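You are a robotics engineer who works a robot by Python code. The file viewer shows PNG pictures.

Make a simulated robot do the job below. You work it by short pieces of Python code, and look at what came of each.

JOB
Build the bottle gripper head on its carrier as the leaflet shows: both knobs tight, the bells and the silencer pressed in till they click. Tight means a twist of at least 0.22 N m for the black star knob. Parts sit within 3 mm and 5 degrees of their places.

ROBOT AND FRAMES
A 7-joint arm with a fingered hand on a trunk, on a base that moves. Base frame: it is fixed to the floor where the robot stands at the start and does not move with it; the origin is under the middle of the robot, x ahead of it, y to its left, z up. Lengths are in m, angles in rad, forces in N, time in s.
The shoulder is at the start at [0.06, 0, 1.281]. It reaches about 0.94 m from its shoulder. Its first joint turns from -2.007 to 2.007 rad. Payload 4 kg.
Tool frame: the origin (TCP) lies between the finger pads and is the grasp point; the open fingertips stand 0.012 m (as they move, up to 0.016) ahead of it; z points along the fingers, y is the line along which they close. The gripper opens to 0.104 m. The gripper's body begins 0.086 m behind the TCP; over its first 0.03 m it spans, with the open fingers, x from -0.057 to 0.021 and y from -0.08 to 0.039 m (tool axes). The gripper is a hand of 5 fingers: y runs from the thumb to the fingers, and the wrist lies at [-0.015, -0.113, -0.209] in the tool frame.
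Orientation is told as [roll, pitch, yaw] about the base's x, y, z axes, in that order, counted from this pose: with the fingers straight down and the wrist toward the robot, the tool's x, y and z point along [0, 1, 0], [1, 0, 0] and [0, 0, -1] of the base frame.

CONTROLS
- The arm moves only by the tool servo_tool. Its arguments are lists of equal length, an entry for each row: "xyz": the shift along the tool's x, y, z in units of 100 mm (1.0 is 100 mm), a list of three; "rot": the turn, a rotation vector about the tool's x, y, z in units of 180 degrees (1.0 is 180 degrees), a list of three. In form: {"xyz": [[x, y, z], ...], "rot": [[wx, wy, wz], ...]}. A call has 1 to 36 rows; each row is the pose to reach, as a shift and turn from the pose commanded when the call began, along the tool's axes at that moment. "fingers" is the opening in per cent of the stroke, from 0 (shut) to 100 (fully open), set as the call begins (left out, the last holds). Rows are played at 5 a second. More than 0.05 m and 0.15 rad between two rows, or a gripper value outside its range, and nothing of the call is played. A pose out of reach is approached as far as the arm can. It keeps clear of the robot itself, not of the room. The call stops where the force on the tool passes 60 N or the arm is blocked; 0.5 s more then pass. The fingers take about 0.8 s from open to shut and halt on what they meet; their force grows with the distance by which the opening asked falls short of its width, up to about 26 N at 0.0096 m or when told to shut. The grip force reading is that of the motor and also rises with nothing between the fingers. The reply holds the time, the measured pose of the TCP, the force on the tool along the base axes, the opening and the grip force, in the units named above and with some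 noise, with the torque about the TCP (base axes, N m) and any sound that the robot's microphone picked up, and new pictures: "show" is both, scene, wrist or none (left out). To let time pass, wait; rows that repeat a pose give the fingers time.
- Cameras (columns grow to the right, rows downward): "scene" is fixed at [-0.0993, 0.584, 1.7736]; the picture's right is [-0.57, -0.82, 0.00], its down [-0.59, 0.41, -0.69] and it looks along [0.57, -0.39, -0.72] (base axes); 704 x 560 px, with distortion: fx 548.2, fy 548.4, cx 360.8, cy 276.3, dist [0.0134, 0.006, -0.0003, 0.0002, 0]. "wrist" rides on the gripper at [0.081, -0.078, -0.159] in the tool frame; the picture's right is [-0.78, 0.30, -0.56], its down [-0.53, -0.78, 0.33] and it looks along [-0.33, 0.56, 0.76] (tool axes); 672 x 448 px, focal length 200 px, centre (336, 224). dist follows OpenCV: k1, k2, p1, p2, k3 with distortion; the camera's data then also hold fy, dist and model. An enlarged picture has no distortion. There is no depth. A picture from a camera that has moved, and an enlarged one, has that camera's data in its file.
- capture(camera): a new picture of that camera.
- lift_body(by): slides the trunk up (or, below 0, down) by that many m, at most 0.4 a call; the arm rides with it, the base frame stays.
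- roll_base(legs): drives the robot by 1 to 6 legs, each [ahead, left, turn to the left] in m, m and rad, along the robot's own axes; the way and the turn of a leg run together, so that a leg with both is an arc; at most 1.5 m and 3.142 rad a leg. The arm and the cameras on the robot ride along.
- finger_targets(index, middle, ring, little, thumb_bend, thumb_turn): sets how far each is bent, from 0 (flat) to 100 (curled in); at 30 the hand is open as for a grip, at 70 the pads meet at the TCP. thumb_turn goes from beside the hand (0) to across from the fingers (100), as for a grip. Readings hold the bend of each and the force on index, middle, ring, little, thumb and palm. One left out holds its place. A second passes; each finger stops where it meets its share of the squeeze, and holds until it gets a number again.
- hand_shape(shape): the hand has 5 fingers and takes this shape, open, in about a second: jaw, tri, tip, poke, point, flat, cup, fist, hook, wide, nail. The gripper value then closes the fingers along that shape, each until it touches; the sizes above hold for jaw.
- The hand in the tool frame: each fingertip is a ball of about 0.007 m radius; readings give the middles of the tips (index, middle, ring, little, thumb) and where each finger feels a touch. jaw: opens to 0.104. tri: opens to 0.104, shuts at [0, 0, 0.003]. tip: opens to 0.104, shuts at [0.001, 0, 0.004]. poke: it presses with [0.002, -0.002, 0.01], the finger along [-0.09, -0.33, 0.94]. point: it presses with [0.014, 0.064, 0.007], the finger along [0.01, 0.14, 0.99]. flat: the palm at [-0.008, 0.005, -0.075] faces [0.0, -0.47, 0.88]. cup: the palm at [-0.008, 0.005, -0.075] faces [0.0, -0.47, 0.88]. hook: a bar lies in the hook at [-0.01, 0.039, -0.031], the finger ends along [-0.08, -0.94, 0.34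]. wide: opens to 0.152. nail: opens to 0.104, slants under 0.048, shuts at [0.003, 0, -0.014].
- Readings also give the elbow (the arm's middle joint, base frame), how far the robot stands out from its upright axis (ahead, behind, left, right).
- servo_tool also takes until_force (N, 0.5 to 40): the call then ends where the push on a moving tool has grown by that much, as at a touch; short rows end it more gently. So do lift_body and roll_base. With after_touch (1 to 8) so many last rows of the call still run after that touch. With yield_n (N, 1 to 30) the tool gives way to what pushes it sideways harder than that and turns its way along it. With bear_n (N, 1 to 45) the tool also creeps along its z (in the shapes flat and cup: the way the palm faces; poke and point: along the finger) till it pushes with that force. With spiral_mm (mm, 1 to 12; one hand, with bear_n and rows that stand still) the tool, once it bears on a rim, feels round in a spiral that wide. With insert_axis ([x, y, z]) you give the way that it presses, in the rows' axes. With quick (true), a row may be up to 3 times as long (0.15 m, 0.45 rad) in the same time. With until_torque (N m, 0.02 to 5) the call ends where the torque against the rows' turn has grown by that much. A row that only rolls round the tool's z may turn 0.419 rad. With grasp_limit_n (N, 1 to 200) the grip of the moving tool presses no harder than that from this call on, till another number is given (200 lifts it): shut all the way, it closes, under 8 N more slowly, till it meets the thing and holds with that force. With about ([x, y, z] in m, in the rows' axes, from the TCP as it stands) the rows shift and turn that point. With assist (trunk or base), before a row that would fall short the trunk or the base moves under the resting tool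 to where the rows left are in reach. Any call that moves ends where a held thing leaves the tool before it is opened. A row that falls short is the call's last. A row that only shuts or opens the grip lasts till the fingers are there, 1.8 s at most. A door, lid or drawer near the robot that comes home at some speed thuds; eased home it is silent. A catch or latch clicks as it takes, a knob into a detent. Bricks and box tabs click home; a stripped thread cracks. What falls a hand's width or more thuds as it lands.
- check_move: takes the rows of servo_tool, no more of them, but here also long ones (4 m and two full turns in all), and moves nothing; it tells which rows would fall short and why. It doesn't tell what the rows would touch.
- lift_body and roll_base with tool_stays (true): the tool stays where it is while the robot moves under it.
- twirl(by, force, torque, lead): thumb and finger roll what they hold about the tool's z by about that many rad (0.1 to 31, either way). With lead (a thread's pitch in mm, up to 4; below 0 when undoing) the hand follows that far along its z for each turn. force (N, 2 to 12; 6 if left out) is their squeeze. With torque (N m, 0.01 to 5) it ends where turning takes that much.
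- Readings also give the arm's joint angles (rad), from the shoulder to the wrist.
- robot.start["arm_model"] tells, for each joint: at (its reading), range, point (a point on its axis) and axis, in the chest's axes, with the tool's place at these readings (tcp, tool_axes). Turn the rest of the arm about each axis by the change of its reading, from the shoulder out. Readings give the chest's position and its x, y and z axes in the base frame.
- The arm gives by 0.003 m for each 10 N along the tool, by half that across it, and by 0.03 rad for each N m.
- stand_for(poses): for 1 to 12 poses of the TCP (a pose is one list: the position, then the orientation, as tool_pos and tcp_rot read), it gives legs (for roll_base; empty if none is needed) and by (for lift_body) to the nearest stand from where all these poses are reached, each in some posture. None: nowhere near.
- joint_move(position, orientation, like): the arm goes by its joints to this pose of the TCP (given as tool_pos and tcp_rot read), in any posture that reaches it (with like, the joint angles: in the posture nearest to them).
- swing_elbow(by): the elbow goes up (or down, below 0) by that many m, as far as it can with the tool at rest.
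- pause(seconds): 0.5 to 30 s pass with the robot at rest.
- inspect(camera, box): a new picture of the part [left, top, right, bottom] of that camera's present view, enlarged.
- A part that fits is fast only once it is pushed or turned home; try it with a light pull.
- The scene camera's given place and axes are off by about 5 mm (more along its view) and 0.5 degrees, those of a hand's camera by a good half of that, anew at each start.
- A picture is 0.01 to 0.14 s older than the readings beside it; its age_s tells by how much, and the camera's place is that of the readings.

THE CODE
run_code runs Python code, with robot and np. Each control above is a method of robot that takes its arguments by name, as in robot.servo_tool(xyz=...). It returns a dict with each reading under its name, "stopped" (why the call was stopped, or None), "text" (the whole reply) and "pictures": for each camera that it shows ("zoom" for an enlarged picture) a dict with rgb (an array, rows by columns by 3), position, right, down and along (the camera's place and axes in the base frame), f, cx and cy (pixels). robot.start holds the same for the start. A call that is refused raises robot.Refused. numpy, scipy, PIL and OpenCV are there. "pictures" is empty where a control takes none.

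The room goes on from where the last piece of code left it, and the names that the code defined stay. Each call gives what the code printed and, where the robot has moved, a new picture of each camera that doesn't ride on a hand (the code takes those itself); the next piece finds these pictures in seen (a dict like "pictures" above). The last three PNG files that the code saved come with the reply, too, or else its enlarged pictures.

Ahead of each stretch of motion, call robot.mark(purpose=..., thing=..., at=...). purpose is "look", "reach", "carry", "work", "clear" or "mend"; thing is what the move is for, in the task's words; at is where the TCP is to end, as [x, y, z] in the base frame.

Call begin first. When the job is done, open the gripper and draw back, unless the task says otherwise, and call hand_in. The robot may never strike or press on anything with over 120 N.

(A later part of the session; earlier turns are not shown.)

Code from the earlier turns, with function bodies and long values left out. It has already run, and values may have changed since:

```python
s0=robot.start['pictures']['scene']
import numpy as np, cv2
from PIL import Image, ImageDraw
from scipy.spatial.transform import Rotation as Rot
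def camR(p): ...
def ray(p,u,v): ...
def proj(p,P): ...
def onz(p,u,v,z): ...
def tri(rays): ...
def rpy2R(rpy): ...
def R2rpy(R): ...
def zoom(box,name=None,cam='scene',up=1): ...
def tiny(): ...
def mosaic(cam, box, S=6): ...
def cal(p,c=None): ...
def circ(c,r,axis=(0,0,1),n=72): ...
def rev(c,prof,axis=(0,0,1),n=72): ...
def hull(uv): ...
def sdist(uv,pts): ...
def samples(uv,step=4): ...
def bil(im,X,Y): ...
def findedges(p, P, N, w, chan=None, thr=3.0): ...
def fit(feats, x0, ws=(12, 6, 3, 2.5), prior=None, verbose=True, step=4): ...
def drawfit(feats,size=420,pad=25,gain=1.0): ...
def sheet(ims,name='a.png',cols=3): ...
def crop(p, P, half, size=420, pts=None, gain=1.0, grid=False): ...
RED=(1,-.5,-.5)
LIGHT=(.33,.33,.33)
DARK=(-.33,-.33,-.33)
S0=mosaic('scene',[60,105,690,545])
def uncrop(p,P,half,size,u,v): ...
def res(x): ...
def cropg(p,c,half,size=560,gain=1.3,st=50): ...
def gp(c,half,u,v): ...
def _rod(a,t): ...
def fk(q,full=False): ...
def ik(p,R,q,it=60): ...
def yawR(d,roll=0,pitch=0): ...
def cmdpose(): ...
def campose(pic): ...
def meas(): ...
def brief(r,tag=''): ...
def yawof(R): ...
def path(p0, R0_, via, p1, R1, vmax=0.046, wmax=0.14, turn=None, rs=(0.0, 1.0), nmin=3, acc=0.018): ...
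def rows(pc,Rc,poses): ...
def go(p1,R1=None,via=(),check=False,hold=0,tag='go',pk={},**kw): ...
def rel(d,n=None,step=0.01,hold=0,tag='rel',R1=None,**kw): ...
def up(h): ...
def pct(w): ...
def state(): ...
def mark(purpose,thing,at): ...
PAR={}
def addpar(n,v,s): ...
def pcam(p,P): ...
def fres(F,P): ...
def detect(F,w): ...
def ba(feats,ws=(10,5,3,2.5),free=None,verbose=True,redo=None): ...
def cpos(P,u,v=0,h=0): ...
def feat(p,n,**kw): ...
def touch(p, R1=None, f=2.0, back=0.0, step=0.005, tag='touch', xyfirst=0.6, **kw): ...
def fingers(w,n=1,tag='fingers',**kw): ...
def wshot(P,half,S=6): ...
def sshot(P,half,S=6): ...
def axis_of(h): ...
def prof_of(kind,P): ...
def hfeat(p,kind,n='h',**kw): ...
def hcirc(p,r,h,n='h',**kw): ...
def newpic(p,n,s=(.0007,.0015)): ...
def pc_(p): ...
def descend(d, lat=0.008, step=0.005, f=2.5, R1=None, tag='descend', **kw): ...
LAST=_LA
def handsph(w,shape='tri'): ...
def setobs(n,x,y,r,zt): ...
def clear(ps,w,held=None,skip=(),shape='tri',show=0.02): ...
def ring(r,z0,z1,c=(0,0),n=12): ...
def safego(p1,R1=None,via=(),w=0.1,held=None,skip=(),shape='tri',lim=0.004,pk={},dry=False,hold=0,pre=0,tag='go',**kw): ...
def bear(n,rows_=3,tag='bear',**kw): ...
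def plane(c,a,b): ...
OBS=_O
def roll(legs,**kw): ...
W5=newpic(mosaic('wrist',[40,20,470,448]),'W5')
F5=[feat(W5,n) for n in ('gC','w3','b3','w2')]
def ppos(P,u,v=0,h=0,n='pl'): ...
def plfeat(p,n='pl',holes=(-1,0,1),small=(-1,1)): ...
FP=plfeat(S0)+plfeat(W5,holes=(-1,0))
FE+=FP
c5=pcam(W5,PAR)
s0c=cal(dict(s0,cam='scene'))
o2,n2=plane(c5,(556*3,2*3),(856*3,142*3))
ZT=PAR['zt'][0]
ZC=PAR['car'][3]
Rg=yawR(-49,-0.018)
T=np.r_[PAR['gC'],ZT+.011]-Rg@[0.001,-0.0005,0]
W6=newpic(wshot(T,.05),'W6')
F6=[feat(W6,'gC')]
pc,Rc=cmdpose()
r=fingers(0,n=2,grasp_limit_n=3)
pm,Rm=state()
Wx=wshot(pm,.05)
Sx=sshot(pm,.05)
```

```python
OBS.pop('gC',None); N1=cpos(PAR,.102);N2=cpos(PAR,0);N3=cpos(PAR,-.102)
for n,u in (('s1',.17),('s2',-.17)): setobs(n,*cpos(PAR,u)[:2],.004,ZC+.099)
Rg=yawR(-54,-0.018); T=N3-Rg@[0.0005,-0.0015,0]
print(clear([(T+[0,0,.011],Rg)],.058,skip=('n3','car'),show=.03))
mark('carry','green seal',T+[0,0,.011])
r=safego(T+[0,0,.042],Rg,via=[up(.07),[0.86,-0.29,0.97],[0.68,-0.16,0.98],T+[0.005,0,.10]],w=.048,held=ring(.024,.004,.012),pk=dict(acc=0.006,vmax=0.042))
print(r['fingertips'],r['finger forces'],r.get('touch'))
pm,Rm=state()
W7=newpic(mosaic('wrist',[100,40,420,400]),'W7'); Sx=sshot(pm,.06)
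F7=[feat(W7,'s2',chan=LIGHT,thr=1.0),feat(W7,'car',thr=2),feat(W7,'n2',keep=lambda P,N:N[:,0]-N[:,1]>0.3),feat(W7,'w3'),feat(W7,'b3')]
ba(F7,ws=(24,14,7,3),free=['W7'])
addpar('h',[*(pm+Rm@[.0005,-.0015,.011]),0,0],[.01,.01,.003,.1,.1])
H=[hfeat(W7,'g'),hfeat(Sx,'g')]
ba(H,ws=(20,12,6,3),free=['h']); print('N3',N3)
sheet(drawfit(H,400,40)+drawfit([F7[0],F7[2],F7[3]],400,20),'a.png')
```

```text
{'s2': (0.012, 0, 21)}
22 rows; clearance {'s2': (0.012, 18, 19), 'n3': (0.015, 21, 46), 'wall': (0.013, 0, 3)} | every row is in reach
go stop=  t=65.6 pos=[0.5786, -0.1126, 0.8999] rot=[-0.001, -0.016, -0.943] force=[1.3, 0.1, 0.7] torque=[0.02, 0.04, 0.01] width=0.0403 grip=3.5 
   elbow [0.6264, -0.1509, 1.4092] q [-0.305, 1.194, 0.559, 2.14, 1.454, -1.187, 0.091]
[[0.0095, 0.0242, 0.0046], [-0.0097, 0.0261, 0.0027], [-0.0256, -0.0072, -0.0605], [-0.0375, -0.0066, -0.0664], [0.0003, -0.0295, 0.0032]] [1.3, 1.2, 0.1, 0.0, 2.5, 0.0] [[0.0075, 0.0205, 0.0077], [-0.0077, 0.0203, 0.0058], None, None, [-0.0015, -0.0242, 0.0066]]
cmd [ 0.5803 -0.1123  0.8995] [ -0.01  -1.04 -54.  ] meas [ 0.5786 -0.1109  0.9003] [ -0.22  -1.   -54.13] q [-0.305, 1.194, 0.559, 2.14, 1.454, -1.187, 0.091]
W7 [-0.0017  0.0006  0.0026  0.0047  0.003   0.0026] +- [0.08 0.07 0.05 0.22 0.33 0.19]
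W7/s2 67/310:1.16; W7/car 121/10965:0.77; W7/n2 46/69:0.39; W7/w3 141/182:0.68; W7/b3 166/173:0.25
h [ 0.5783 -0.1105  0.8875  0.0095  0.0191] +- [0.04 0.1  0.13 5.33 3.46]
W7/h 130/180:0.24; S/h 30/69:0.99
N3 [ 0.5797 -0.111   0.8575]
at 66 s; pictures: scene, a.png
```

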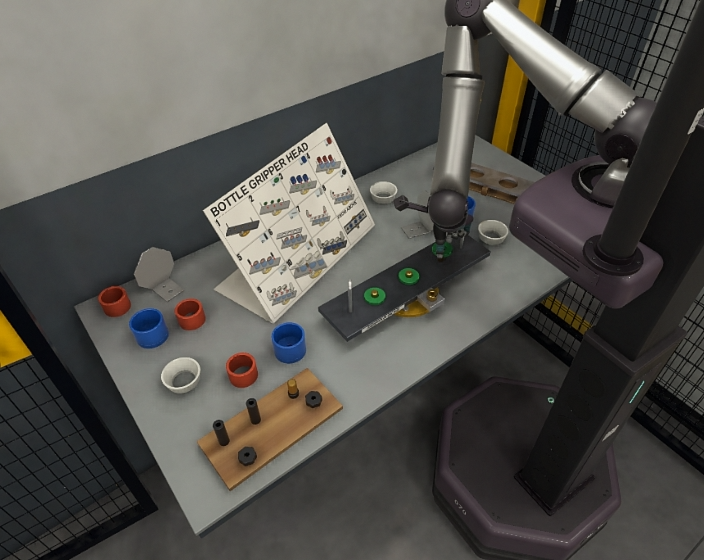

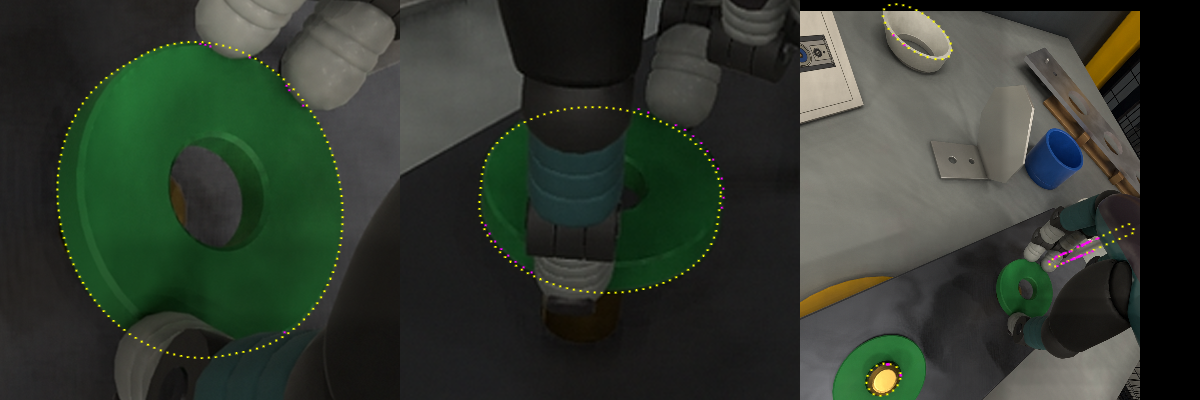

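```python
lib8=r'''
def occl(p,pose,w,shape='tri',extra=None,grow=0.002):
    S=handsph(w,shape)
    if p['cam']=='wrist': S=S[:-4]
    if extra is not None: S=np.vstack([S,extra])
    c=pcam(p,PAR); C=pose[0]+S[:,:3]@pose[1].T-c['position']; D=np.linalg.norm(C,axis=1); ang=np.arcsin(np.clip((S[:,3]+grow)/D,0,1)); C=C/D[:,None]; Rc=camR(c)
    def keep(P,N):
        d=np.c_[(P[:,0]-c['cx'])/c['f'],(P[:,1]-c['cy'])/c['f'],np.ones(len(P))]@Rc.T; d/=np.linalg.norm(d,axis=1)[:,None]
        return (np.arccos(np.clip(d@C.T,-1,1))>ang).all(1)
    return keep
def carfeat(p,u0=None,u1=None,keep=None):
    # the carrier's outline between u0 and u1 (None: its end); cut ends are left out
    def f(P):
        L=P['dc'][0]; us=(-L if u0 is None else u0,L if u1 is None else u1); W=P['dc'][1];T=P['dc'][2];c=.0008
        return np.array([cpos(P,u-np.sign(u)*e,b*(W-e),h) for u in us for b in (1,-1) for e,h in ((c,0),(0,-c),(0,-T+c),(c,-T))])
    def kp(P,N):
        c=pcam(p,PAR); m=np.ones(len(P),bool)
        u=np.array([(onz(c,a,b,PAR['car'][3]-.005)-cpos(PAR,0))@[-np.sin(PAR['car'][2]),np.cos(PAR['car'][2]),0] for a,b in P]) if len(P) else np.zeros(0)
        if u0 is not None: m&=u>u0+.02
        if u1 is not None: m&=u<u1-.02
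        return m if keep is None else m&keep(P,N)
    return dict(p=p,nm='car',f=f,dep=['car','dc'],chan=DARK,thr=2,step=12,keep=kp)
def nipfeat(p,s_,h0=0.008,**kw):
    F=dict(p=p,nm='nip',f=lambda P:rev(cpos(P,s_*P['dn'][2]),[(P['dn'][0],h0),(P['dn'][0],P['dn'][1]-.002),(P['dn'][0]-.002,P['dn'][1])]),dep=['car','dn'],chan=RED,thr=1.5,step=3); F.update(kw); return F
'''
open('lib8.py','w').write(lib8); exec(lib8)
PAR['W7'][:]=0
ko=occl(W7,(pm,Rm),.04,extra=ring(.024,.004,.012))
F7=[carfeat(W7,None,0.02,ko),nipfeat(W7,0),feat(W7,'w3'),feat(W7,'b3')]
ba(F7,ws=(16,10,6,3),free=['W7'])
H=[hfeat(W7,'g',keep=occl(W7,(pm,Rm),.04,grow=0)),hfeat(Sx,'g',keep=occl(Sx,(pm,Rm),.04,grow=0))]
ba(H,ws=(8,5,3),free=['h']); d=N3-PAR['h'][:3]; print(d)
sheet(drawfit(H,400,40)+drawfit(F7[:2],400,20),'a.png')
assert np.hypot(*d[:2])<.003
FE+=F7
r=descend(d+[0,0,-.003],f=2.0)
pm,Rm=state()
Wx=wshot(pm,.05); Sx=sshot(pm,.05)
sheet([crop(Wx,pm,.04,350),crop(Sx,pm,.06,350,gain=1.5)],'b.png')
```

```text
W7 [-0.0013  0.0009  0.0012  0.0036  0.0015  0.0036] +- [0.1  0.08 0.06 0.28 0.38 0.24]
W7/car 135/160:0.48; W7/nip 38/161:1.83; W7/w3 87/182:0.89; W7/b3 100/173:1.01
h [ 0.5776 -0.1095  0.8883  0.0189  0.019 ] +- [0.04 0.11 0.15 6.01 3.44]
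W7/h 94/94:0.23; S/h 19/44:1.38
[ 0.0021 -0.0015 -0.0308]
descend stop= stopped in row 6: the force on the tool changed by as much as was asked; the commanded pos t=67.2 pos=[0.5814, -0.113, 0.8848] rot=[-0.003, -0.015, -0.943] force=[-2.3, 2.4, 2.7] torque=[0.0, 0.01, -0.02] width=0.0393 grip=2.5 
cmd [ 0.5825 -0.1139  0.8861] [ -0.01  -1.03 -54.  ] meas [ 0.5816 -0.1135  0.887 ] [ -0.18  -0.95 -54.22] q [-0.311, 1.229, 0.534, 2.114, 1.428, -1.175, 0.099]
at 69 s; pictures: scene, a.png, b.png
```

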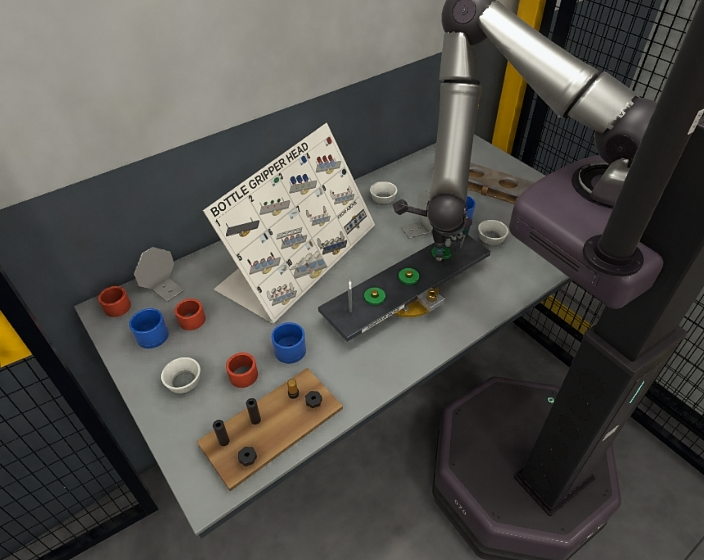

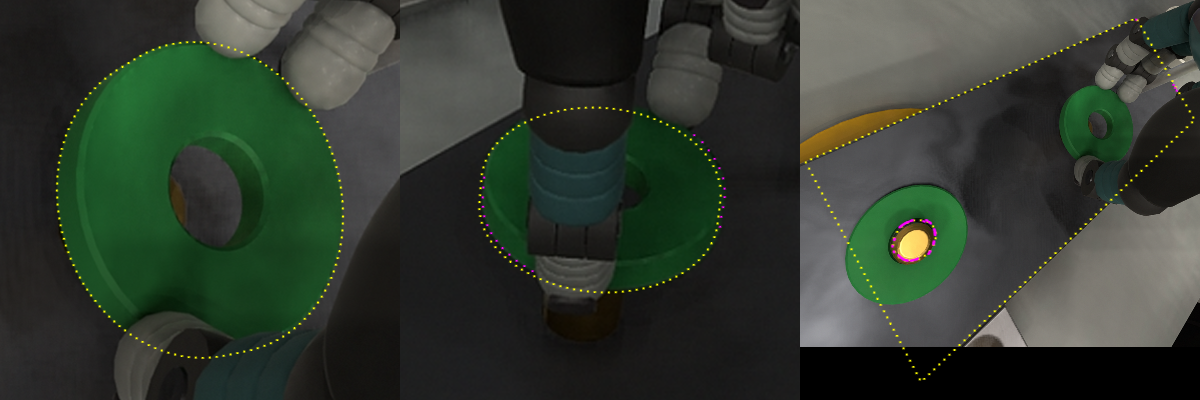

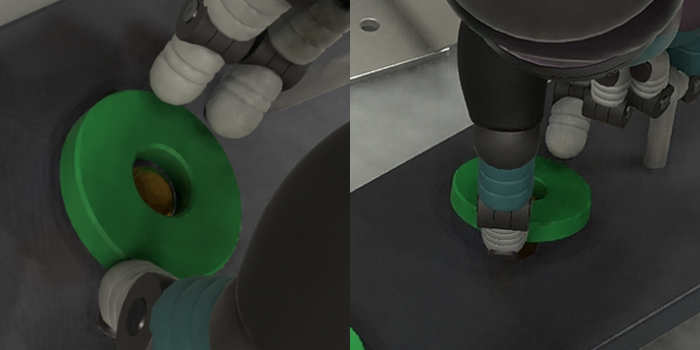

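```python
FE=[F for F in FE if F['p'] is not W7]
print(LAST['r']['fingertips'],LAST['r'].get('touch'),LAST['r']['finger forces'])
addpar('h',[*(N3+[0,0,.012]),0,0],[.01,.01,.01,.4,.4])
Wx=newpic(wshot(pm,.05),'Wx')
H=[hfeat(Wx,'g',keep=occl(Wx,(pm,Rm),.04,grow=0)),hfeat(Sx,'g',keep=occl(Sx,(pm,Rm),.04,grow=0))]
ba(H,ws=(30,20,12,8,5,3),free=['h']); print(PAR['h'][:3]-N3)
sheet([crop(Wx,pm-[0,0,.01],.035,600,gain=1.6),crop(Sx,pm-[0,0,.01],.04,600,gain=2.2)]+drawfit(H,600,40),'a.png',cols=2)
```

```text
[[0.0089, 0.0228, 0.0029], [-0.009, 0.0242, 0.0032], [-0.0256, -0.0072, -0.0605], [-0.0375, -0.0066, -0.0664], [0.0, -0.0292, 0.0033]] [None, None, None, None, [-0.0001, -0.0234, 0.0039]] [0.0, 0.0, 0.0, 0.1, 3.0, 0.0]
h [ 0.5803 -0.1123  0.8742  0.1341 -0.168 ] +- [0.04 0.11 0.15 4.43 2.52]
Wx/h 102/108:0.22; S/h 21/43:1.26
[ 0.0007 -0.0014  0.0167]
at 72 s; pictures: a.png
```

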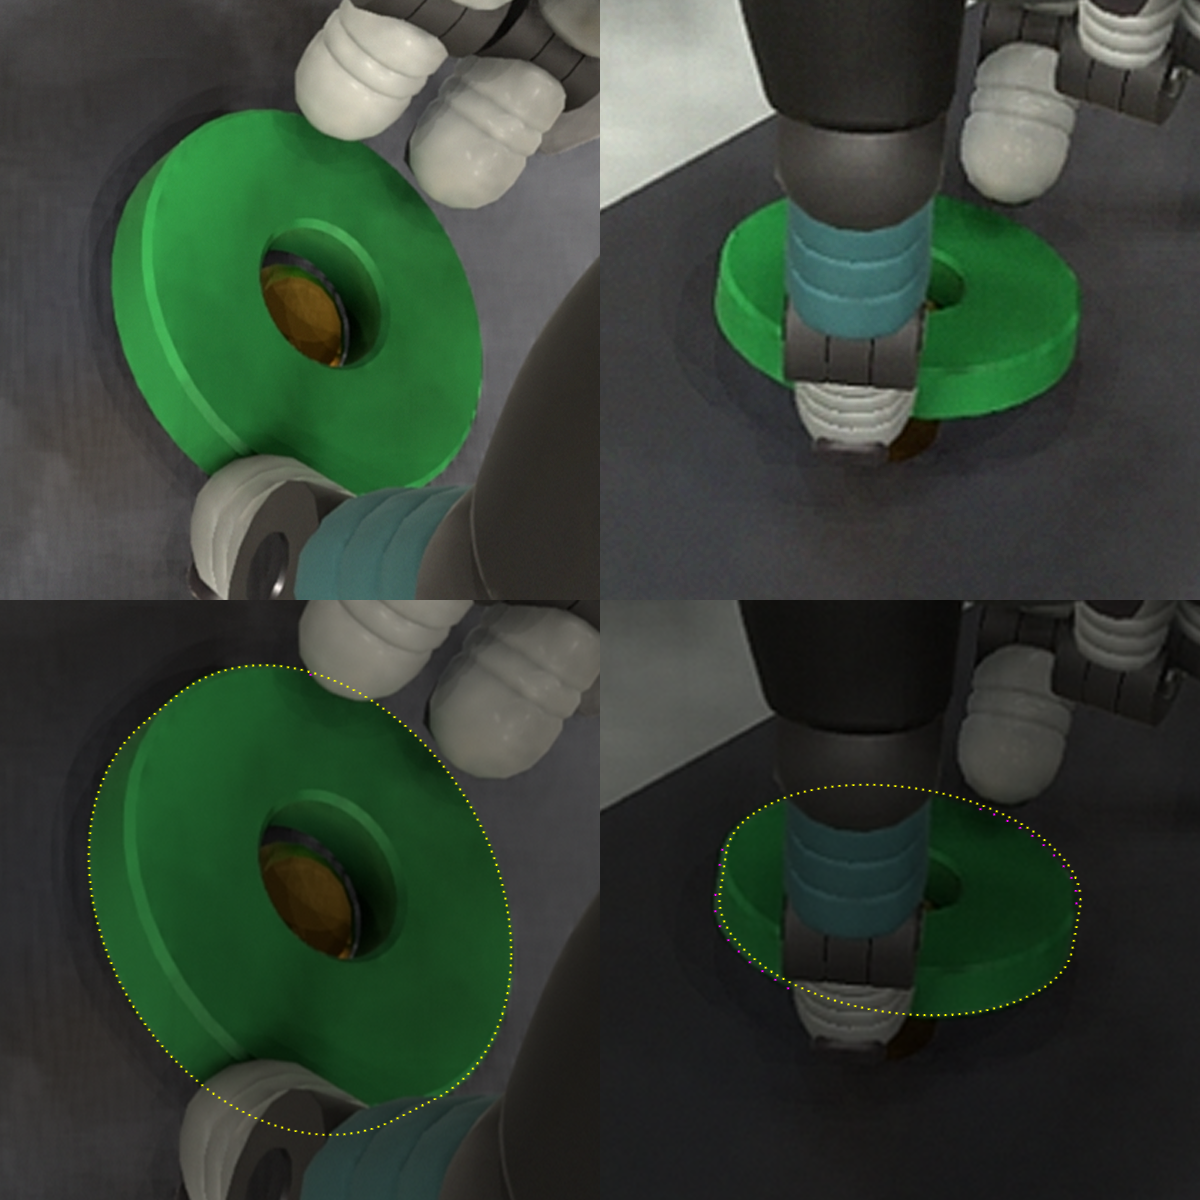

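```python
mark('mend','green seal',pm)
r=fingers(0.062,n=2)
pm,Rm=state()
Wx=wshot(pm-[0,0,.015],.05); Sx=sshot(pm-[0,0,.015],.05)
sheet([crop(Wx,pm-[0,0,.015],.04,450,gain=1.4),crop(Sx,pm-[0,0,.015],.045,450,gain=2)],'a.png')
```

```text
fingers stop=  t=73.3 pos=[0.5828, -0.1142, 0.8871] rot=[-0.002, -0.016, -0.947] force=[-0.5, 0.4, 0.3] torque=[0.02, -0.01, -0.02] width=0.0616 grip=0.1 {'mean force': [-0.61, 0.26, 0.47]}
   tips [[0.0094, 0.0379, 0.0033], [-0.0092, 0.038, 0.0046], [-0.0255, -0.0071, -0.0556], [-0.036, -0.0083, -0.0622], [-0.0001, -0.0395, 0.0028]] [0.1, 0.1, 0.1, 0.0, 0.0, 0.1]
cmd [ 0.5824 -0.114   0.886 ] [ -0.    -1.04 -53.99] meas [ 0.5837 -0.114   0.8859] [ -0.16  -1.03 -54.13] q [-0.311, 1.229, 0.534, 2.115, 1.428, -1.176, 0.099]
at 73 s; pictures: scene, a.png
```

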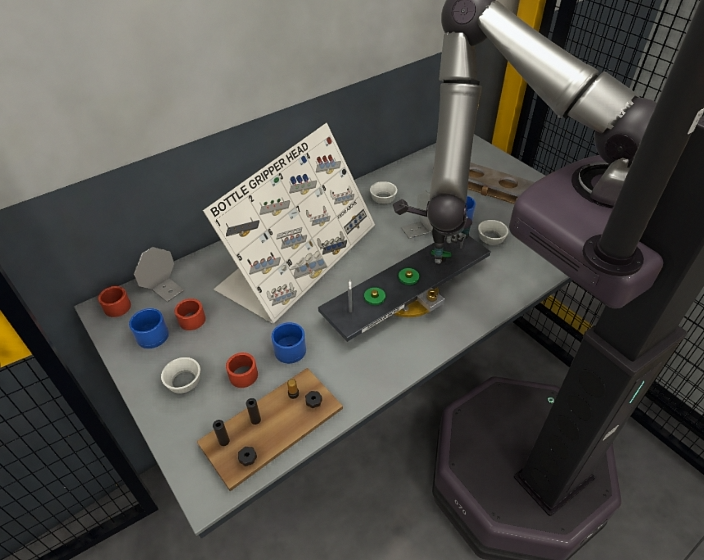

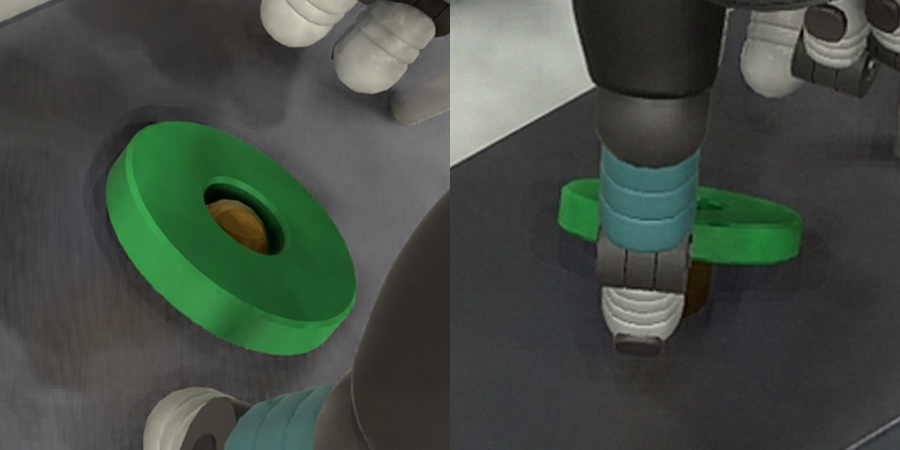

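```python
Wx=newpic(Wx,'Wx')
addpar('h',[*(N3+[0.001,-.002,.013]),0.35,-0.47],[.01,.01,.01,.4,.4])
H=[hfeat(Wx,'g'),hfeat(Sx,'g',keep=occl(Sx,(pm,Rm),.062,grow=0))]
ba(H,ws=(30,20,12,8,5,3),free=['h']); ba(H,ws=(3,3),free=['h','Wx']); print(PAR['h'][:3]-N3, 'tilt',np.degrees(np.arccos(axis_of(PAR['h'])[2])),'dir',np.degrees(np.arctan2(PAR['h'][4],PAR['h'][3])))
pts=np.vstack([circ(N3+[0,0,PAR['dn'][1]],PAR['dn'][0]-.002,n=30),circ(N3+[0,0,PAR['dn'][1]-.002],PAR['dn'][0],n=30),circ(N3,PAR['dn'][0],n=30)])
sheet(drawfit(H,400,40,1.5)+[crop(pc_(Wx),N3+[0,0,.019],.02,400,pts,1.5)],'a.png')
```

```text
h [ 0.5806 -0.1119  0.8704  0.4637 -0.4814] +- [0.04 0.07 0.1  3.08 2.32]
Wx/h 130/155:0.35; S/h 32/32:0.15
h [ 0.5798 -0.1112  0.8713  0.4681 -0.4902] +- [0.39 0.4  0.51 3.18 3.05]
Wx [ 0.0003  0.0009  0.0004 -0.0002  0.0006  0.0001] +- [0.32 0.38 0.63 1.36 1.36 1.44]
Wx/h 156/156:0.15; S/h 33/33:0.14
[ 0.0001 -0.0002  0.0139] tilt 34.12935810155121 dir -46.32296656792382
at 73 s; pictures: a.png
```

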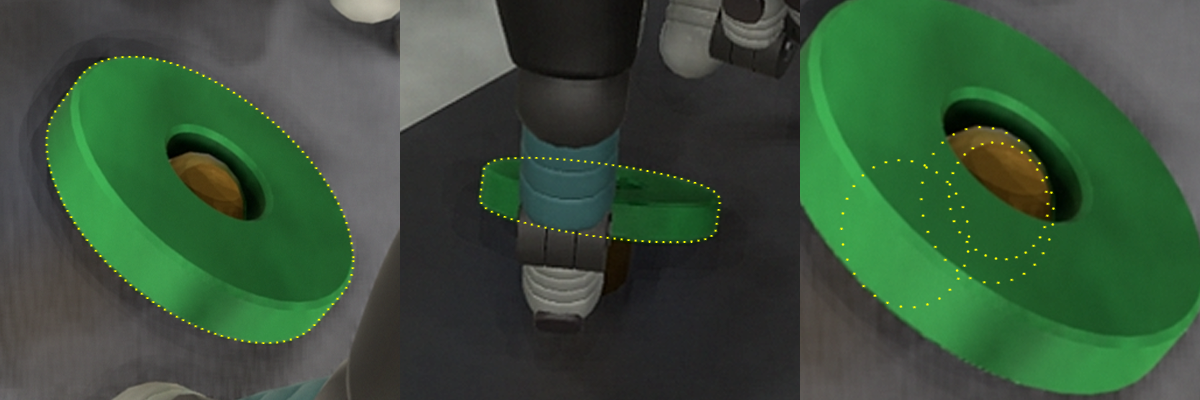

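```python
Rg=yawR(-55,-0.018); ey=np.array([np.cos(np.radians(-50)),np.sin(np.radians(-50)),0])
def tp_(y,z): return np.r_[(N3+ey*y)[:2],z]
seq=[tp_(.0084,.905),tp_(.0084,.902),tp_(.0084,.8985),tp_(.0055,.8965),tp_(.0025,.8942),tp_(.0005,.8925),tp_(0,.890),tp_(0.0003,.886),tp_(0.0005,.882),tp_(0.0005,.878),tp_(0.0005,.874)]
print(clear([(p,Rg) for p in seq],.02,skip=('n3','car'),show=.03))
pc,Rc=cmdpose()
r=brief(robot.servo_tool(**rows(pc,Rc,[(pc+[0,0,.008],Rc),((pc+seq[0])/2+[0,0,.007],Rg),(seq[0],Rg)]),until_force=4))
assert not r['stopped']
r=fingers(0.020,n=2)
pc,Rc=cmdpose()
r=brief(robot.servo_tool(**rows(pc,Rc,[(p,Rg) for p in seq[1:]]),until_force=4)); print(r.get('touch'))
pm,Rm=state()
Wx=wshot(N3+[0,0,.015],.05); Sx=sshot(N3+[0,0,.015],.05)
sheet([crop(Wx,N3+[0,0,.015],.04,450,gain=1.4),crop(Sx,N3+[0,0,.015],.045,450,gain=2)],'a.png')
```

```text
{'s2': (0.007, 0, 19)}
 stop=  t=74.6 pos=[0.5846, -0.1181, 0.9061] rot=[-0.003, -0.016, -0.958] force=[-0.3, -0.2, 0.4] torque=[-0.01, -0.02, -0.01] width=0.0616 grip=0.0 
fingers stop=  t=76.3 pos=[0.5847, -0.1183, 0.9063] rot=[-0.005, -0.018, -0.958] force=[0.3, 0.4, -0.8] torque=[0.02, 0.01, -0.03] width=0.0187 grip=0.1 {'mean force': [-0.21, 0.0, 0.07]}
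   tips [[0.0089, 0.0167, 0.0037], [-0.0088, 0.0164, 0.0042], [-0.0255, -0.0071, -0.0556], [-0.0353, -0.0079, -0.0611], [-0.0005, -0.0181, 0.0036]] [0.1, 0.1, 0.0, 0.1, 0.0, 0.0]
 stop= stopped in row 10: the force on the tool changed by as much as was asked; the commanded po t=79.2 pos=[0.5816, -0.111, 0.8756] rot=[-0.005, -0.016, -0.958] force=[-0.8, 0.2, 0.3] torque=[0.0, 0.01, 0.02] width=0.0192 grip=0.1 
None
cmd [ 0.58   -0.1114  0.8753] [  0.    -1.04 -55.01] meas [ 0.5791 -0.11    0.8756] [ -0.28  -1.1  -55.04] q [-0.328, 1.258, 0.525, 2.089, 1.431, -1.175, 0.115]
at 79 s; pictures: scene, a.png
```

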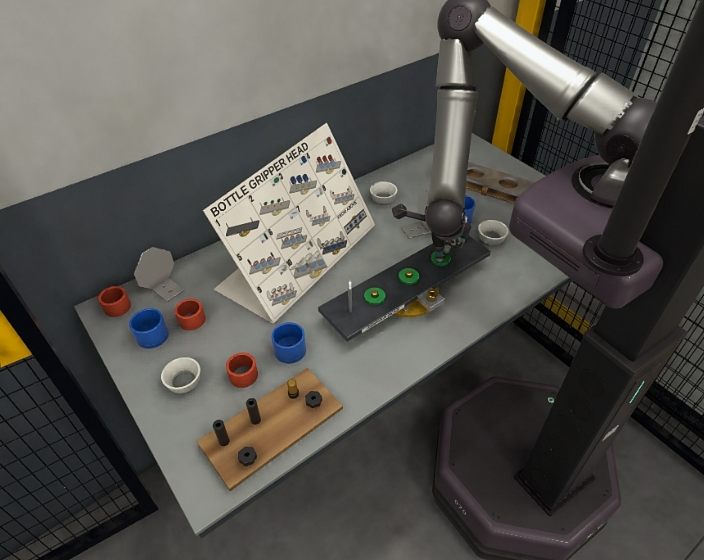

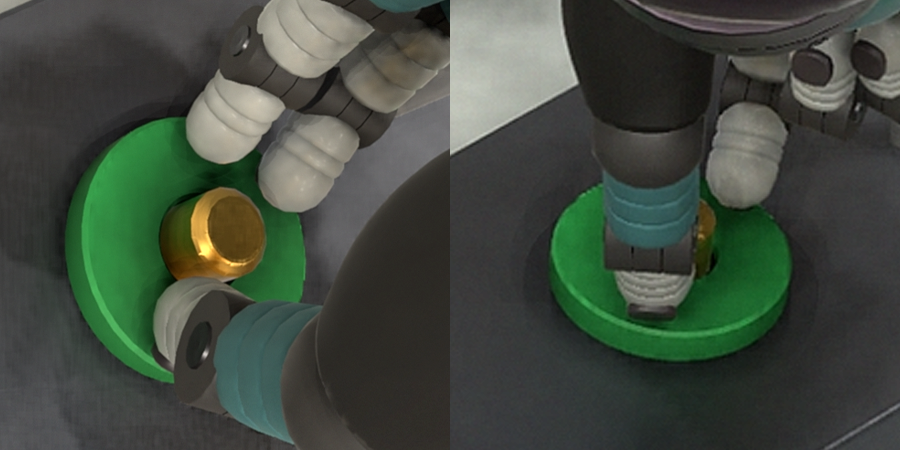

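```python
lib8=lib8.replace("chan=RED,thr=1.5,step=3","chan=BRASS,thr=1.5,step=3"); exec(lib8); open('lib8.py','w').write(lib8)
for n in ('b1','b2','b3','r1','r2','r3','w1','w2','w3'):
    r_,h_={'b':(.035,.056),'r':(.03,.045),'w':(.039,.032)}[n[0]]; setobs(n,*PAR[n],r_,ZT+h_)
Rg=yawR(-54); T=np.r_[PAR['b3'],ZT+.042]-Rg@[0.0,-0.0008,0]
mark('reach','blue cup',T)
r=safego(T,Rg,via=[up(.10),[0.63,-0.19,1.01],T+[0,0,.13],T+[0,0,.05]],w=.09,skip=('car','n3'),pk=dict(acc=0.012),fingers=pct(.09))
r=fingers(0,grasp_limit_n=12); print(r.get('touch'))
# refit the carrier's outline with its chamfers
for i,F in enumerate(FE):
    if F['nm']=='car':
        p=F['p']; idn=p.get('id')
        FE[i]={None:lambda:carfeat(p),'W0':lambda:carfeat(p),'W1':lambda:carfeat(p,None,0.03),'W2':lambda:carfeat(p,0.0,None),'W4':lambda:carfeat(p,-0.06,0.2)}[idn]()
PAR['W7'][:]=0
F7=[carfeat(W7,None,0.02,ko),nipfeat(W7,0),feat(W7,'w3'),feat(W7,'b3')]
ba(F7,ws=(16,10,6,3),free=['W7']); FE+=F7
ba(FE,ws=(4,2.5),redo=[F for F in FE if F['nm'] in ('car','nip')],verbose=False)
for n in ('scene','wrist','zt','car','dc','dn','ds','W0','W1','W2','W3','W4','W5','W7'): print(n,PAR[n])
print('; '.join('%s/%s %d/%d:%.2f'%(F['p'].get('id','S'),F['nm'],(abs(F['d'])<1.2).sum(),len(F['d']),np.median(abs(F['d']))) for F in FE if F['nm'] in('car','nip') or F['p'] is W7)); tiny()
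```

```text
14 rows; clearance {'b3': (0.008, 11, 10), 's2': (0.012, 1, 8)} | every row is in reach
go stop=  t=82.6 pos=[0.7159, -0.3053, 0.8443] rot=[0.002, 0.003, -0.944] force=[1.1, -0.2, -0.2] torque=[-0.02, -0.01, 0.01] width=0.0891 grip=0.0 
   elbow [0.6357, -0.323, 1.3857] q [0.23, 1.253, 0.312, 1.948, 0.97, -0.904, -0.211]
fingers stop=  t=84.7 pos=[0.716, -0.3055, 0.8442] rot=[0.002, 0.003, -0.944] force=[0.4, -0.4, -0.4] torque=[0.0, 0.02, -0.02] width=0.0633 grip=12.2 {'mean force': [0.04, -0.03, -0.16]}
   tips [[0.0086, 0.0388, 0.0042], [-0.009, 0.0392, 0.004], [-0.0245, -0.007, -0.0619], [-0.0366, -0.0073, -0.0683], [0.0004, -0.039, 0.0028]] [5.1, 5.8, 0.0, 0.0, 10.6, 0.1]
[[0.0078, 0.034, 0.0036], [-0.0066, 0.0339, 0.0044], None, None, [0.0005, -0.0337, 0.0032]]
W7 [-0.0007  0.0004  0.0011  0.0022  0.0004  0.0027] +- [0.12 0.11 0.08 0.37 0.4  0.26]
W7/car 93/160:0.53; W7/nip 14/161:1.97; W7/w3 110/182:0.68; W7/b3 97/173:1.15
scene [-0.0073  0.0008 -0.0065  0.0072  0.0004  0.0018]
wrist [ 0.0002  0.0011 -0.0003  0.0009 -0.002  -0.002 ]
zt [0.8018]
car [ 0.5746 -0.0085  0.0488  0.8569]
dc [0.22   0.0542 0.0153]
dn [0.0078 0.0186 0.1021]
ds [0.004  0.0982 0.1701]
W0 [-0.0006  0.0007  0.0007  0.0002  0.0009  0.0008]
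W1 [ 0.0011 -0.0004  0.0002  0.0013  0.0007 -0.0012]
W2 [-0.0002 -0.0004 -0.0015 -0.0017 -0.0005  0.0011]
W3 [-0.0001 -0.0003 -0.0002  0.0018 -0.0006 -0.0003]
W4 [ 0.0002  0.0004  0.0001 -0.0016 -0.0004 -0.0022]
W5 [ 0.0001  0.0002  0.      0.0001 -0.0011 -0.    ]
W7 [-0.0005 -0.0001  0.0006 -0.      0.0007  0.0014]
S/car 185/197:0.67; W0/car 226/247:0.44; W1/car 230/231:0.19; W2/car 177/181:0.26; W4/car 138/183:0.37; W7/car 117/133:0.19; W7/nip 13/55:1.82; W7/w3 143/144:0.26; W7/b3 165/172:0.48
at 85 s; pictures: scene, t.png
```

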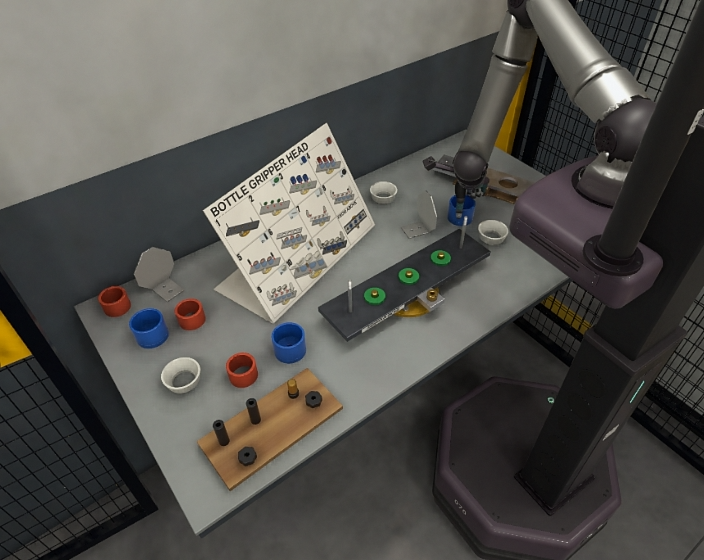

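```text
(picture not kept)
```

```python
ZT=PAR['zt'][0]; ZC=PAR['car'][3]; N1=cpos(PAR,.102);N2=cpos(PAR,0);N3=cpos(PAR,-.102)
OBS.pop('b3'); HB=np.vstack([ring(.035,-.014,.042),ring(.035,.0,.025)])
T=N3-Rg@[0,-0.0003,0]+[0,0,.008+.042]
mark('carry','blue cup',T)
r=safego(T+[0,0,.020],Rg,via=[up(.15),[0.66,-0.2,1.03],T+[0.005,0.005,.13]],w=.07,held=HB,pk=dict(acc=0.010))
pm,Rm=state()
W8=newpic(mosaic('wrist',[100,40,420,420]),'W8'); Sx=sshot(pm-[0,0,.02],.07)
ko=occl(W8,(pm,Rm),.064,extra=np.array([[0,0,z,.037] for z in (-.005,.015,.035)]))
F8=[carfeat(W8,None,0.02,ko),feat(W8,'w3'),nipfeat(W8,0)]
ba(F8[:2],ws=(16,10,6,3),free=['W8']); detect(F8[2],5); F8[2]['uv']=proj(pcam(W8,PAR),F8[2]['f'](PAR)); F8[2]['d']=sdist(F8[2]['uv'],F8[2]['Q'])
addpar('h',[*(pm+Rm@[0,0,.042]),0,0],[.01,.01,.001,.1,.1])
H=[hfeat(W8,'b',keep=occl(W8,(pm,Rm),.064,grow=0)),hcirc(W8,.0306,.056,keep=occl(W8,(pm,Rm),.064,grow=0)),hfeat(Sx,'b',keep=occl(Sx,(pm,Rm),.064,grow=0))]
ba(H[2:],ws=(14,8,5,3),free=['h']); print('scene only',PAR['h'][:3]-N3)
ba(H[:2],ws=(14,8,5,3),free=['h']); print('wrist only',PAR['h'][:3]-N3)
ba(H,ws=(5,3),free=['h']); print('both',PAR['h'][:3]-N3)
sheet(drawfit(H,400,20,1.3)+drawfit(F8[2:],400,20),'a.png')
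```

```text
15 rows; clearance {'s2': (0.014, 14, 7)} | every row is in reach
go stop=  t=88.2 pos=[0.5817, -0.1097, 0.9262] rot=[0.002, 0.001, -0.944] force=[0.1, 0.2, -1.5] torque=[0.03, 0.05, 0.0] width=0.0633 grip=11.1 
   elbow [0.6078, -0.1527, 1.4421] q [-0.312, 1.086, 0.56, 2.18, 1.524, -1.134, 0.045]
cmd [ 0.5797 -0.1108  0.9269] [  0.    -0.01 -53.99] meas [ 0.5812 -0.1093  0.9273] [ -0.    -0.02 -54.02] q [-0.312, 1.086, 0.56, 2.18, 1.524, -1.134, 0.045]
W8 [-0.0005  0.0021  0.0014  0.003  -0.0007  0.0052] +- [0.29 0.12 0.18 0.37 1.02 0.5 ]
W8/car 122/136:0.28; W8/w3 172/172:0.33
h [ 0.5812 -0.1092  0.8853  0.0033  0.0008] +- [ 0.64  0.66  0.8  13.14 13.42]
S/h 103/104:0.09
scene only [0.0016 0.0012 0.0284]
h [ 0.5812 -0.1091  0.8835 -0.0057  0.0055] +- [0.05 0.06 0.12 1.05 0.88]
W8/h 167/185:0.17; W8/hc 67/136:0.95
wrist only [0.0016 0.0013 0.0266]
h [ 0.5812 -0.109   0.8837 -0.0055  0.006 ] +- [0.05 0.06 0.1  1.   0.83]
W8/h 168/185:0.14; W8/hc 65/136:0.77; S/h 51/106:1.01
both [0.0016 0.0013 0.0268]
at 88 s; pictures: scene, a.png
```

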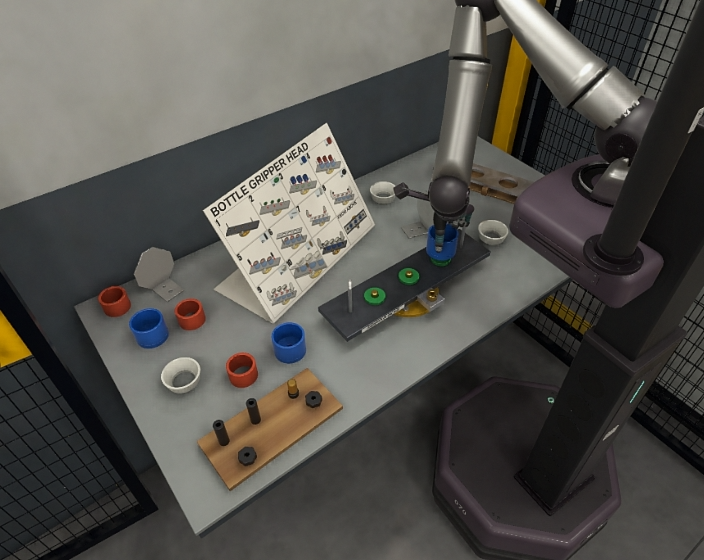

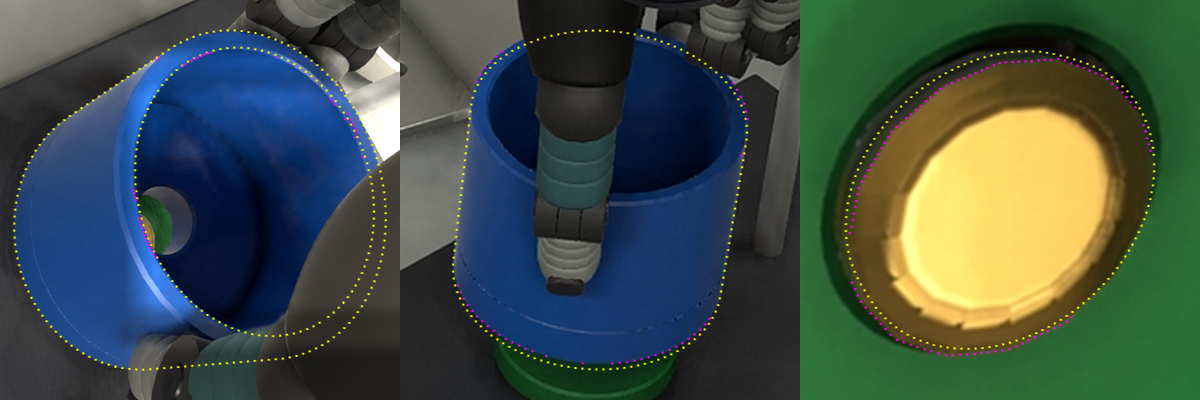

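```python
FE=[F for F in FE if not (F['nm']=='nip' and F['p'] is W7)]
h_tool=Rm.T@(PAR['h'][:3]-campose(pcam(W8,PAR|{'wrist':np.zeros(6)}))[0]); print('cup in tool',h_tool)
r=rel([-.0008,-.0006,-.006],n=2)
pm,Rm=state()
Sx=sshot(pm-[0,0,.02],.07)
addpar('h',[*(pm+Rm@[0,0,.042]),0,0],[.01,.01,.001,.02,.02])
H=[hfeat(Sx,'b',keep=occl(Sx,(pm,Rm),.064,grow=0))]
ba(H,ws=(14,8,5,3),free=['h']); print('scene only',PAR['h'][:3]-N3); tiny()
```

```text
cup in tool [0.0008 0.0003 0.0415]
rel stop=  t=88.9 pos=[0.5796, -0.1113, 0.9208] rot=[0.002, 0.003, -0.942] force=[-0.3, 0.6, -1.2] torque=[-0.02, -0.02, -0.03] width=0.0633 grip=12.3 
cmd [ 0.579  -0.1115  0.9209] [  0.  -0. -54.] meas [ 0.5802 -0.1095  0.9205] [  0.04   0.04 -54.18] q [-0.319, 1.103, 0.55, 2.176, 1.508, -1.133, 0.059]
h [ 0.5805 -0.1105  0.8786  0.0037  0.0012] +- [ 0.62  0.64  0.81  9.76 10.09]
S/h 101/102:0.08
scene only [ 0.0009 -0.0001  0.0217]
at 89 s; pictures: scene, t.png
```

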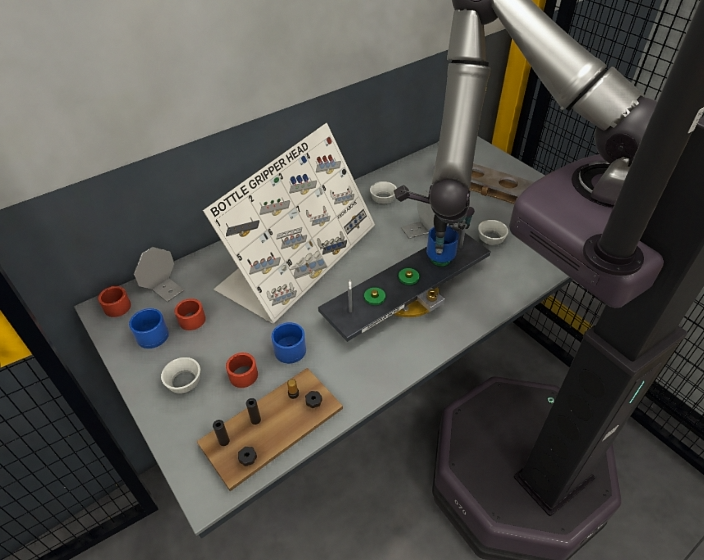

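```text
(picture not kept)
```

```python
r=descend([-.0005,0,-.017],lat=.003,step=.004,f=4)
pm,Rm=state()
Sx=sshot(pm-[0,0,.02],.07)
addpar('h',[*(pm+Rm@[0,0,.042]),0,0],[.01,.01,.001,.05,.05])
H=[hfeat(Sx,'b',keep=occl(Sx,(pm,Rm),.064,grow=0))]
ba(H,ws=(14,8,5,3),free=['h']); print('scene only',PAR['h'][:3]-N3)
Wx=wshot(pm-[0,0,.02],.06)
sheet([crop(Wx,pm-[0,0,.02],.06,400,gain=1.5),drawfit(H,400,30,1.4)[0]])
```

```text
descend stop= stopped in row 6: the force on the tool changed by as much as was asked; the commanded pos t=91.0 pos=[0.5788, -0.1109, 0.9051] rot=[0.002, -0.001, -0.944] force=[0.9, 0.3, -0.9] torque=[-0.06, -0.03, 0.02] width=0.0623 grip=11.9 
cmd [ 0.5785 -0.1115  0.9058] [  0.    -0.02 -54.  ] meas [ 0.5777 -0.1107  0.9064] [  0.04  -0.14 -54.13] q [-0.333, 1.148, 0.527, 2.155, 1.478, -1.129, 0.087]
h [ 0.5792 -0.1108  0.8644  0.0022 -0.0016] +- [ 0.63  0.65  0.82 12.58 13.24]
S/h 102/102:0.10
scene only [-0.0004 -0.0004  0.0075]
at 91 s; pictures: scene, a.png
```

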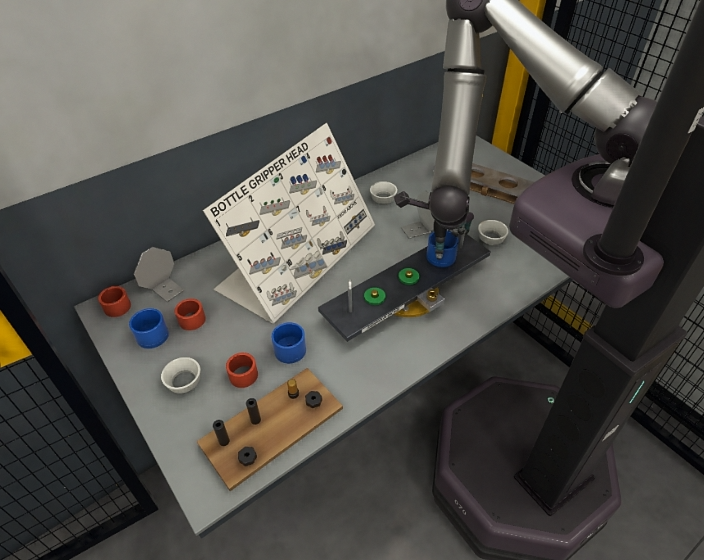

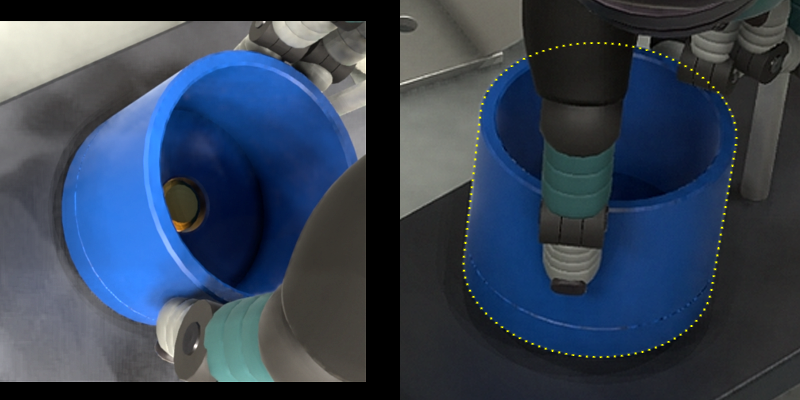

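```python
def robsph(base,q,zc=1.281):
    x,y,a=base; Rz=Rot.from_rotvec([0,0,a]).as_matrix(); o=np.array([x,y,zc]); S=[]
    for u in np.linspace(-.15,.115,8):
        for v in np.linspace(-.145,.145,8):
            if abs(v)+u<.235: S.append([*(o+Rz@[u,v,-.135]),.037])
    for z in np.linspace(-.1,.6,15): S.append([*(o+Rz@[-.08,.115,z]),.033])
    S+=[[*(o+Rz@[.06,0,z]),.08] for z in (-.06,0)]
    P,R,pts,_=fk(q,True)
    for u in np.linspace(0,1,8):
        S.append([*(o+Rz@(pts[1]*(1-u)+pts[3]*u)),.062]); S.append([*(o+Rz@(pts[3]*(1-u)+pts[5]*u)),.042])
    return np.array(S)
def ikw(p,R,base,q,zc=1.281):
    Rz=Rot.from_rotvec([0,0,base[2]]).as_matrix(); return ik(Rz.T@(np.array(p)-[base[0],base[1],zc]),Rz.T@R,q)
def los(S,P):
    o=cal(S0)['position']; d=P-o; L=np.linalg.norm(d); d/=L; t=((S[:,:3]-o)@d).clip(0,L)
    return (np.linalg.norm(S[:,:3]-o-np.outer(t,d),axis=1)-S[:,3]).min()
def wdist(p,R,base,zc=1.281):
    sh=np.array([base[0]+.06*np.cos(base[2]),base[1]+.06*np.sin(base[2]),zc]); return np.linalg.norm(np.array(p)+R@[-.015,-.1135,-.2092]-sh)
q=np.array(LAST['r']['joint angles'])
for base in ((0.21,0.26,0),(0.22,0.22,0),(0.23,0.24,-.3),(0.2,0.3,0),(0.18,0.06,0)):
    out=[]
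    for N in (N1,N2,N3):
        qq,e=ikw(N+[0,0,.07],yawR(-10),base,np.array([.5,1.1,.5,2.0,.5,-.6,-1.])); out.append((round(los(robsph(base,qq),N+[0,0,.04]),3),round(wdist(N+[0,0,.13],yawR(-10),base),2)))
    print(base,out,{n:round(wdist([*PAR[n],ZT+.04],yawR(y),base),3) for n,y in (('b2',22),('r3',18),('r2',10),('b1',0),('r1',10))})
print({n:PAR[n] for n in ('b1','b2','r1','r2','r3','w1')}); tiny()
```

```text
(0.21, 0.26, 0) [(np.float64(-0.031), np.float64(0.26)), (np.float64(-0.071), np.float64(0.34)), (np.float64(-0.06), np.float64(0.42))] {'b2': np.float64(0.536), 'r3': np.float64(0.657), 'r2': np.float64(0.496), 'b1': np.float64(0.309), 'r1': np.float64(0.333)}
(0.22, 0.22, 0) [(np.float64(-0.008), np.float64(0.23)), (np.float64(-0.05), np.float64(0.3)), (np.float64(-0.061), np.float64(0.38))] {'b2': np.float64(0.546), 'r3': np.float64(0.666), 'r2': np.float64(0.502), 'b1': np.float64(0.309), 'r1': np.float64(0.345)}
(0.23, 0.24, -0.3) [(np.float64(-0.021), np.float64(0.23)), (np.float64(-0.054), np.float64(0.3)), (np.float64(-0.057), np.float64(0.38))] {'b2': np.float64(0.539), 'r3': np.float64(0.659), 'r2': np.float64(0.495), 'b1': np.float64(0.304), 'r1': np.float64(0.34)}
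(0.2, 0.3, 0) [(np.float64(-0.06), np.float64(0.29)), (np.float64(-0.05), np.float64(0.37)), (np.float64(-0.047), np.float64(0.46))] {'b2': np.float64(0.528), 'r3': np.float64(0.65), 'r2': np.float64(0.493), 'b1': np.float64(0.314), 'r1': np.float64(0.327)}
(0.18, 0.06, 0) [(np.float64(0.073), np.float64(0.23)), (np.float64(0.038), np.float64(0.24)), (np.float64(0.036), np.float64(0.29))] {'b2': np.float64(0.666), 'r3': np.float64(0.783), 'r2': np.float64(0.612), 'b1': np.float64(0.402), 'r1': np.float64(0.464)}
{'b1': array([0.5865, 0.3078]), 'b2': array([0.7977, 0.5416]), 'r1': array([0.5844, 0.4215]), 'r2': array([0.7897, 0.4509]), 'r3': array([0.9263, 0.5793]), 'w1': array([0.6433, 0.5297])}
at 91 s; pictures: t.png
```

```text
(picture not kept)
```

```python
mark('clear','blue cup',pm)
fingers(0.088)
setobs('c3',*N3[:2],.035,ZC+.064)
Rg=yawR(0); T=np.r_[PAR['b1'],ZT+.042]-Rg@[0.0005,-0.0003,0]
mark('reach','blue cup',T)
r=safego([0.655,-0.005,0.99],yawR(0),via=[up(.09)],w=.088,skip=('car','n3','c3'),pk=dict(rs=(0.3,1)))
b=r['robot x, y, heading']
r=roll([[0.18-b[0],0.06-b[1],0]])
r=safego(T,Rg,via=[T+[0,0,.10]],w=.088,pk=dict(acc=0.012))
Wx=newpic(wshot(T,.06),'Wx'); pm,Rm=state()
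Fx=[feat(Wx,'b1',keep=occl(Wx,(pm,Rm),.088,grow=0))]; ba(Fx,ws=(14,8,5,3),free=['Wx'])
r=fingers(0,grasp_limit_n=12); print(r.get('touch')); tiny()
```

```text
fingers stop=  t=92.5 pos=[0.5778, -0.1117, 0.9061] rot=[0.002, 0.001, -0.944] force=[0.0, 0.6, 0.1] torque=[-0.04, -0.01, -0.03] width=0.0886 grip=0.0 {'mean force': [0.11, 0.2, 0.14]}
   tips [[0.0089, 0.0499, 0.0041], [-0.0091, 0.051, 0.0044], [-0.0247, -0.0073, -0.0566], [-0.0367, -0.009, -0.0623], [0.001, -0.0522, 0.0026]] [0.1, 0.1, 0.0, 0.0, 0.0, 0.0]
11 rows; clearance {'s2': (0.012, 0, 7)} | every row is in reach
go stop=  t=95.3 pos=[0.655, -0.0048, 0.9895] rot=[0.003, 0.003, 0.0] force=[0.8, 0.5, 0.0] torque=[0.0, -0.01, -0.02] width=0.0886 grip=0.0 
   elbow [0.5731, -0.1812, 1.5079] q [-0.25, 0.867, 0.6, 2.155, 1.1, -0.864, -0.649]
roll stop=  t=97.6 pos=[0.5818, 0.3037, 0.9901] rot=[0.002, 0.003, -0.003] force=[0.1, 0.4, 0.6] torque=[0.04, -0.01, -0.02] width=0.0886 grip=0.0 
   base [0.1808, 0.0601, -0.0] chest [0.1813, 0.0625, 1.281] elbow [0.4979, 0.1254, 1.509]
7 rows; clearance {'b1': (0.008, 6, 10)} | every row is in reach
go stop=  t=99.4 pos=[0.5847, 0.3077, 0.8439] rot=[0.001, 0.003, -0.001] force=[0.2, 0.0, -0.1] torque=[0.0, 0.0, -0.03] width=0.0886 grip=0.1 
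   elbow [0.5633, 0.1688, 1.3703] q [-0.323, 1.314, 0.461, 1.937, 0.773, -0.972, -0.436]
cmd [0.5869 0.3072 0.8439] [ 0.   -0.   -0.02] meas [0.5841 0.3082 0.8444] [ 0.01  0.01 -0.15] q [-0.323, 1.314, 0.461, 1.937, 0.773, -0.972, -0.436]
Wx [-0.0001 -0.0009 -0.0001  0.0004 -0.     -0.0003] +- [0.28 0.25 0.14 1.23 1.32 1.34]
Wx/b1 195/216:0.16
fingers stop=  t=101.1 pos=[0.5848, 0.3078, 0.8439] rot=[0.001, 0.003, -0.001] force=[0.0, 1.4, 0.3] torque=[-0.01, -0.03, -0.03] width=0.0644 grip=12.0 {'mean force': [0.08, -0.19, -0.24]}
   tips [[0.0087, 0.0384, 0.0046], [-0.0098, 0.0396, 0.0041], [-0.0249, -0.007, -0.0592], [-0.0363, -0.0072, -0.065], [-0.0001, -0.0394, 0.0029]] [4.9, 5.7, 0.1, 0.0, 10.1, 0.1]
[[0.0079, 0.034, 0.0038], [-0.0077, 0.0341, 0.0035], None, None, [-0.001, -0.035, 0.0032]]
at 101 s; pictures: scene, t.png
```

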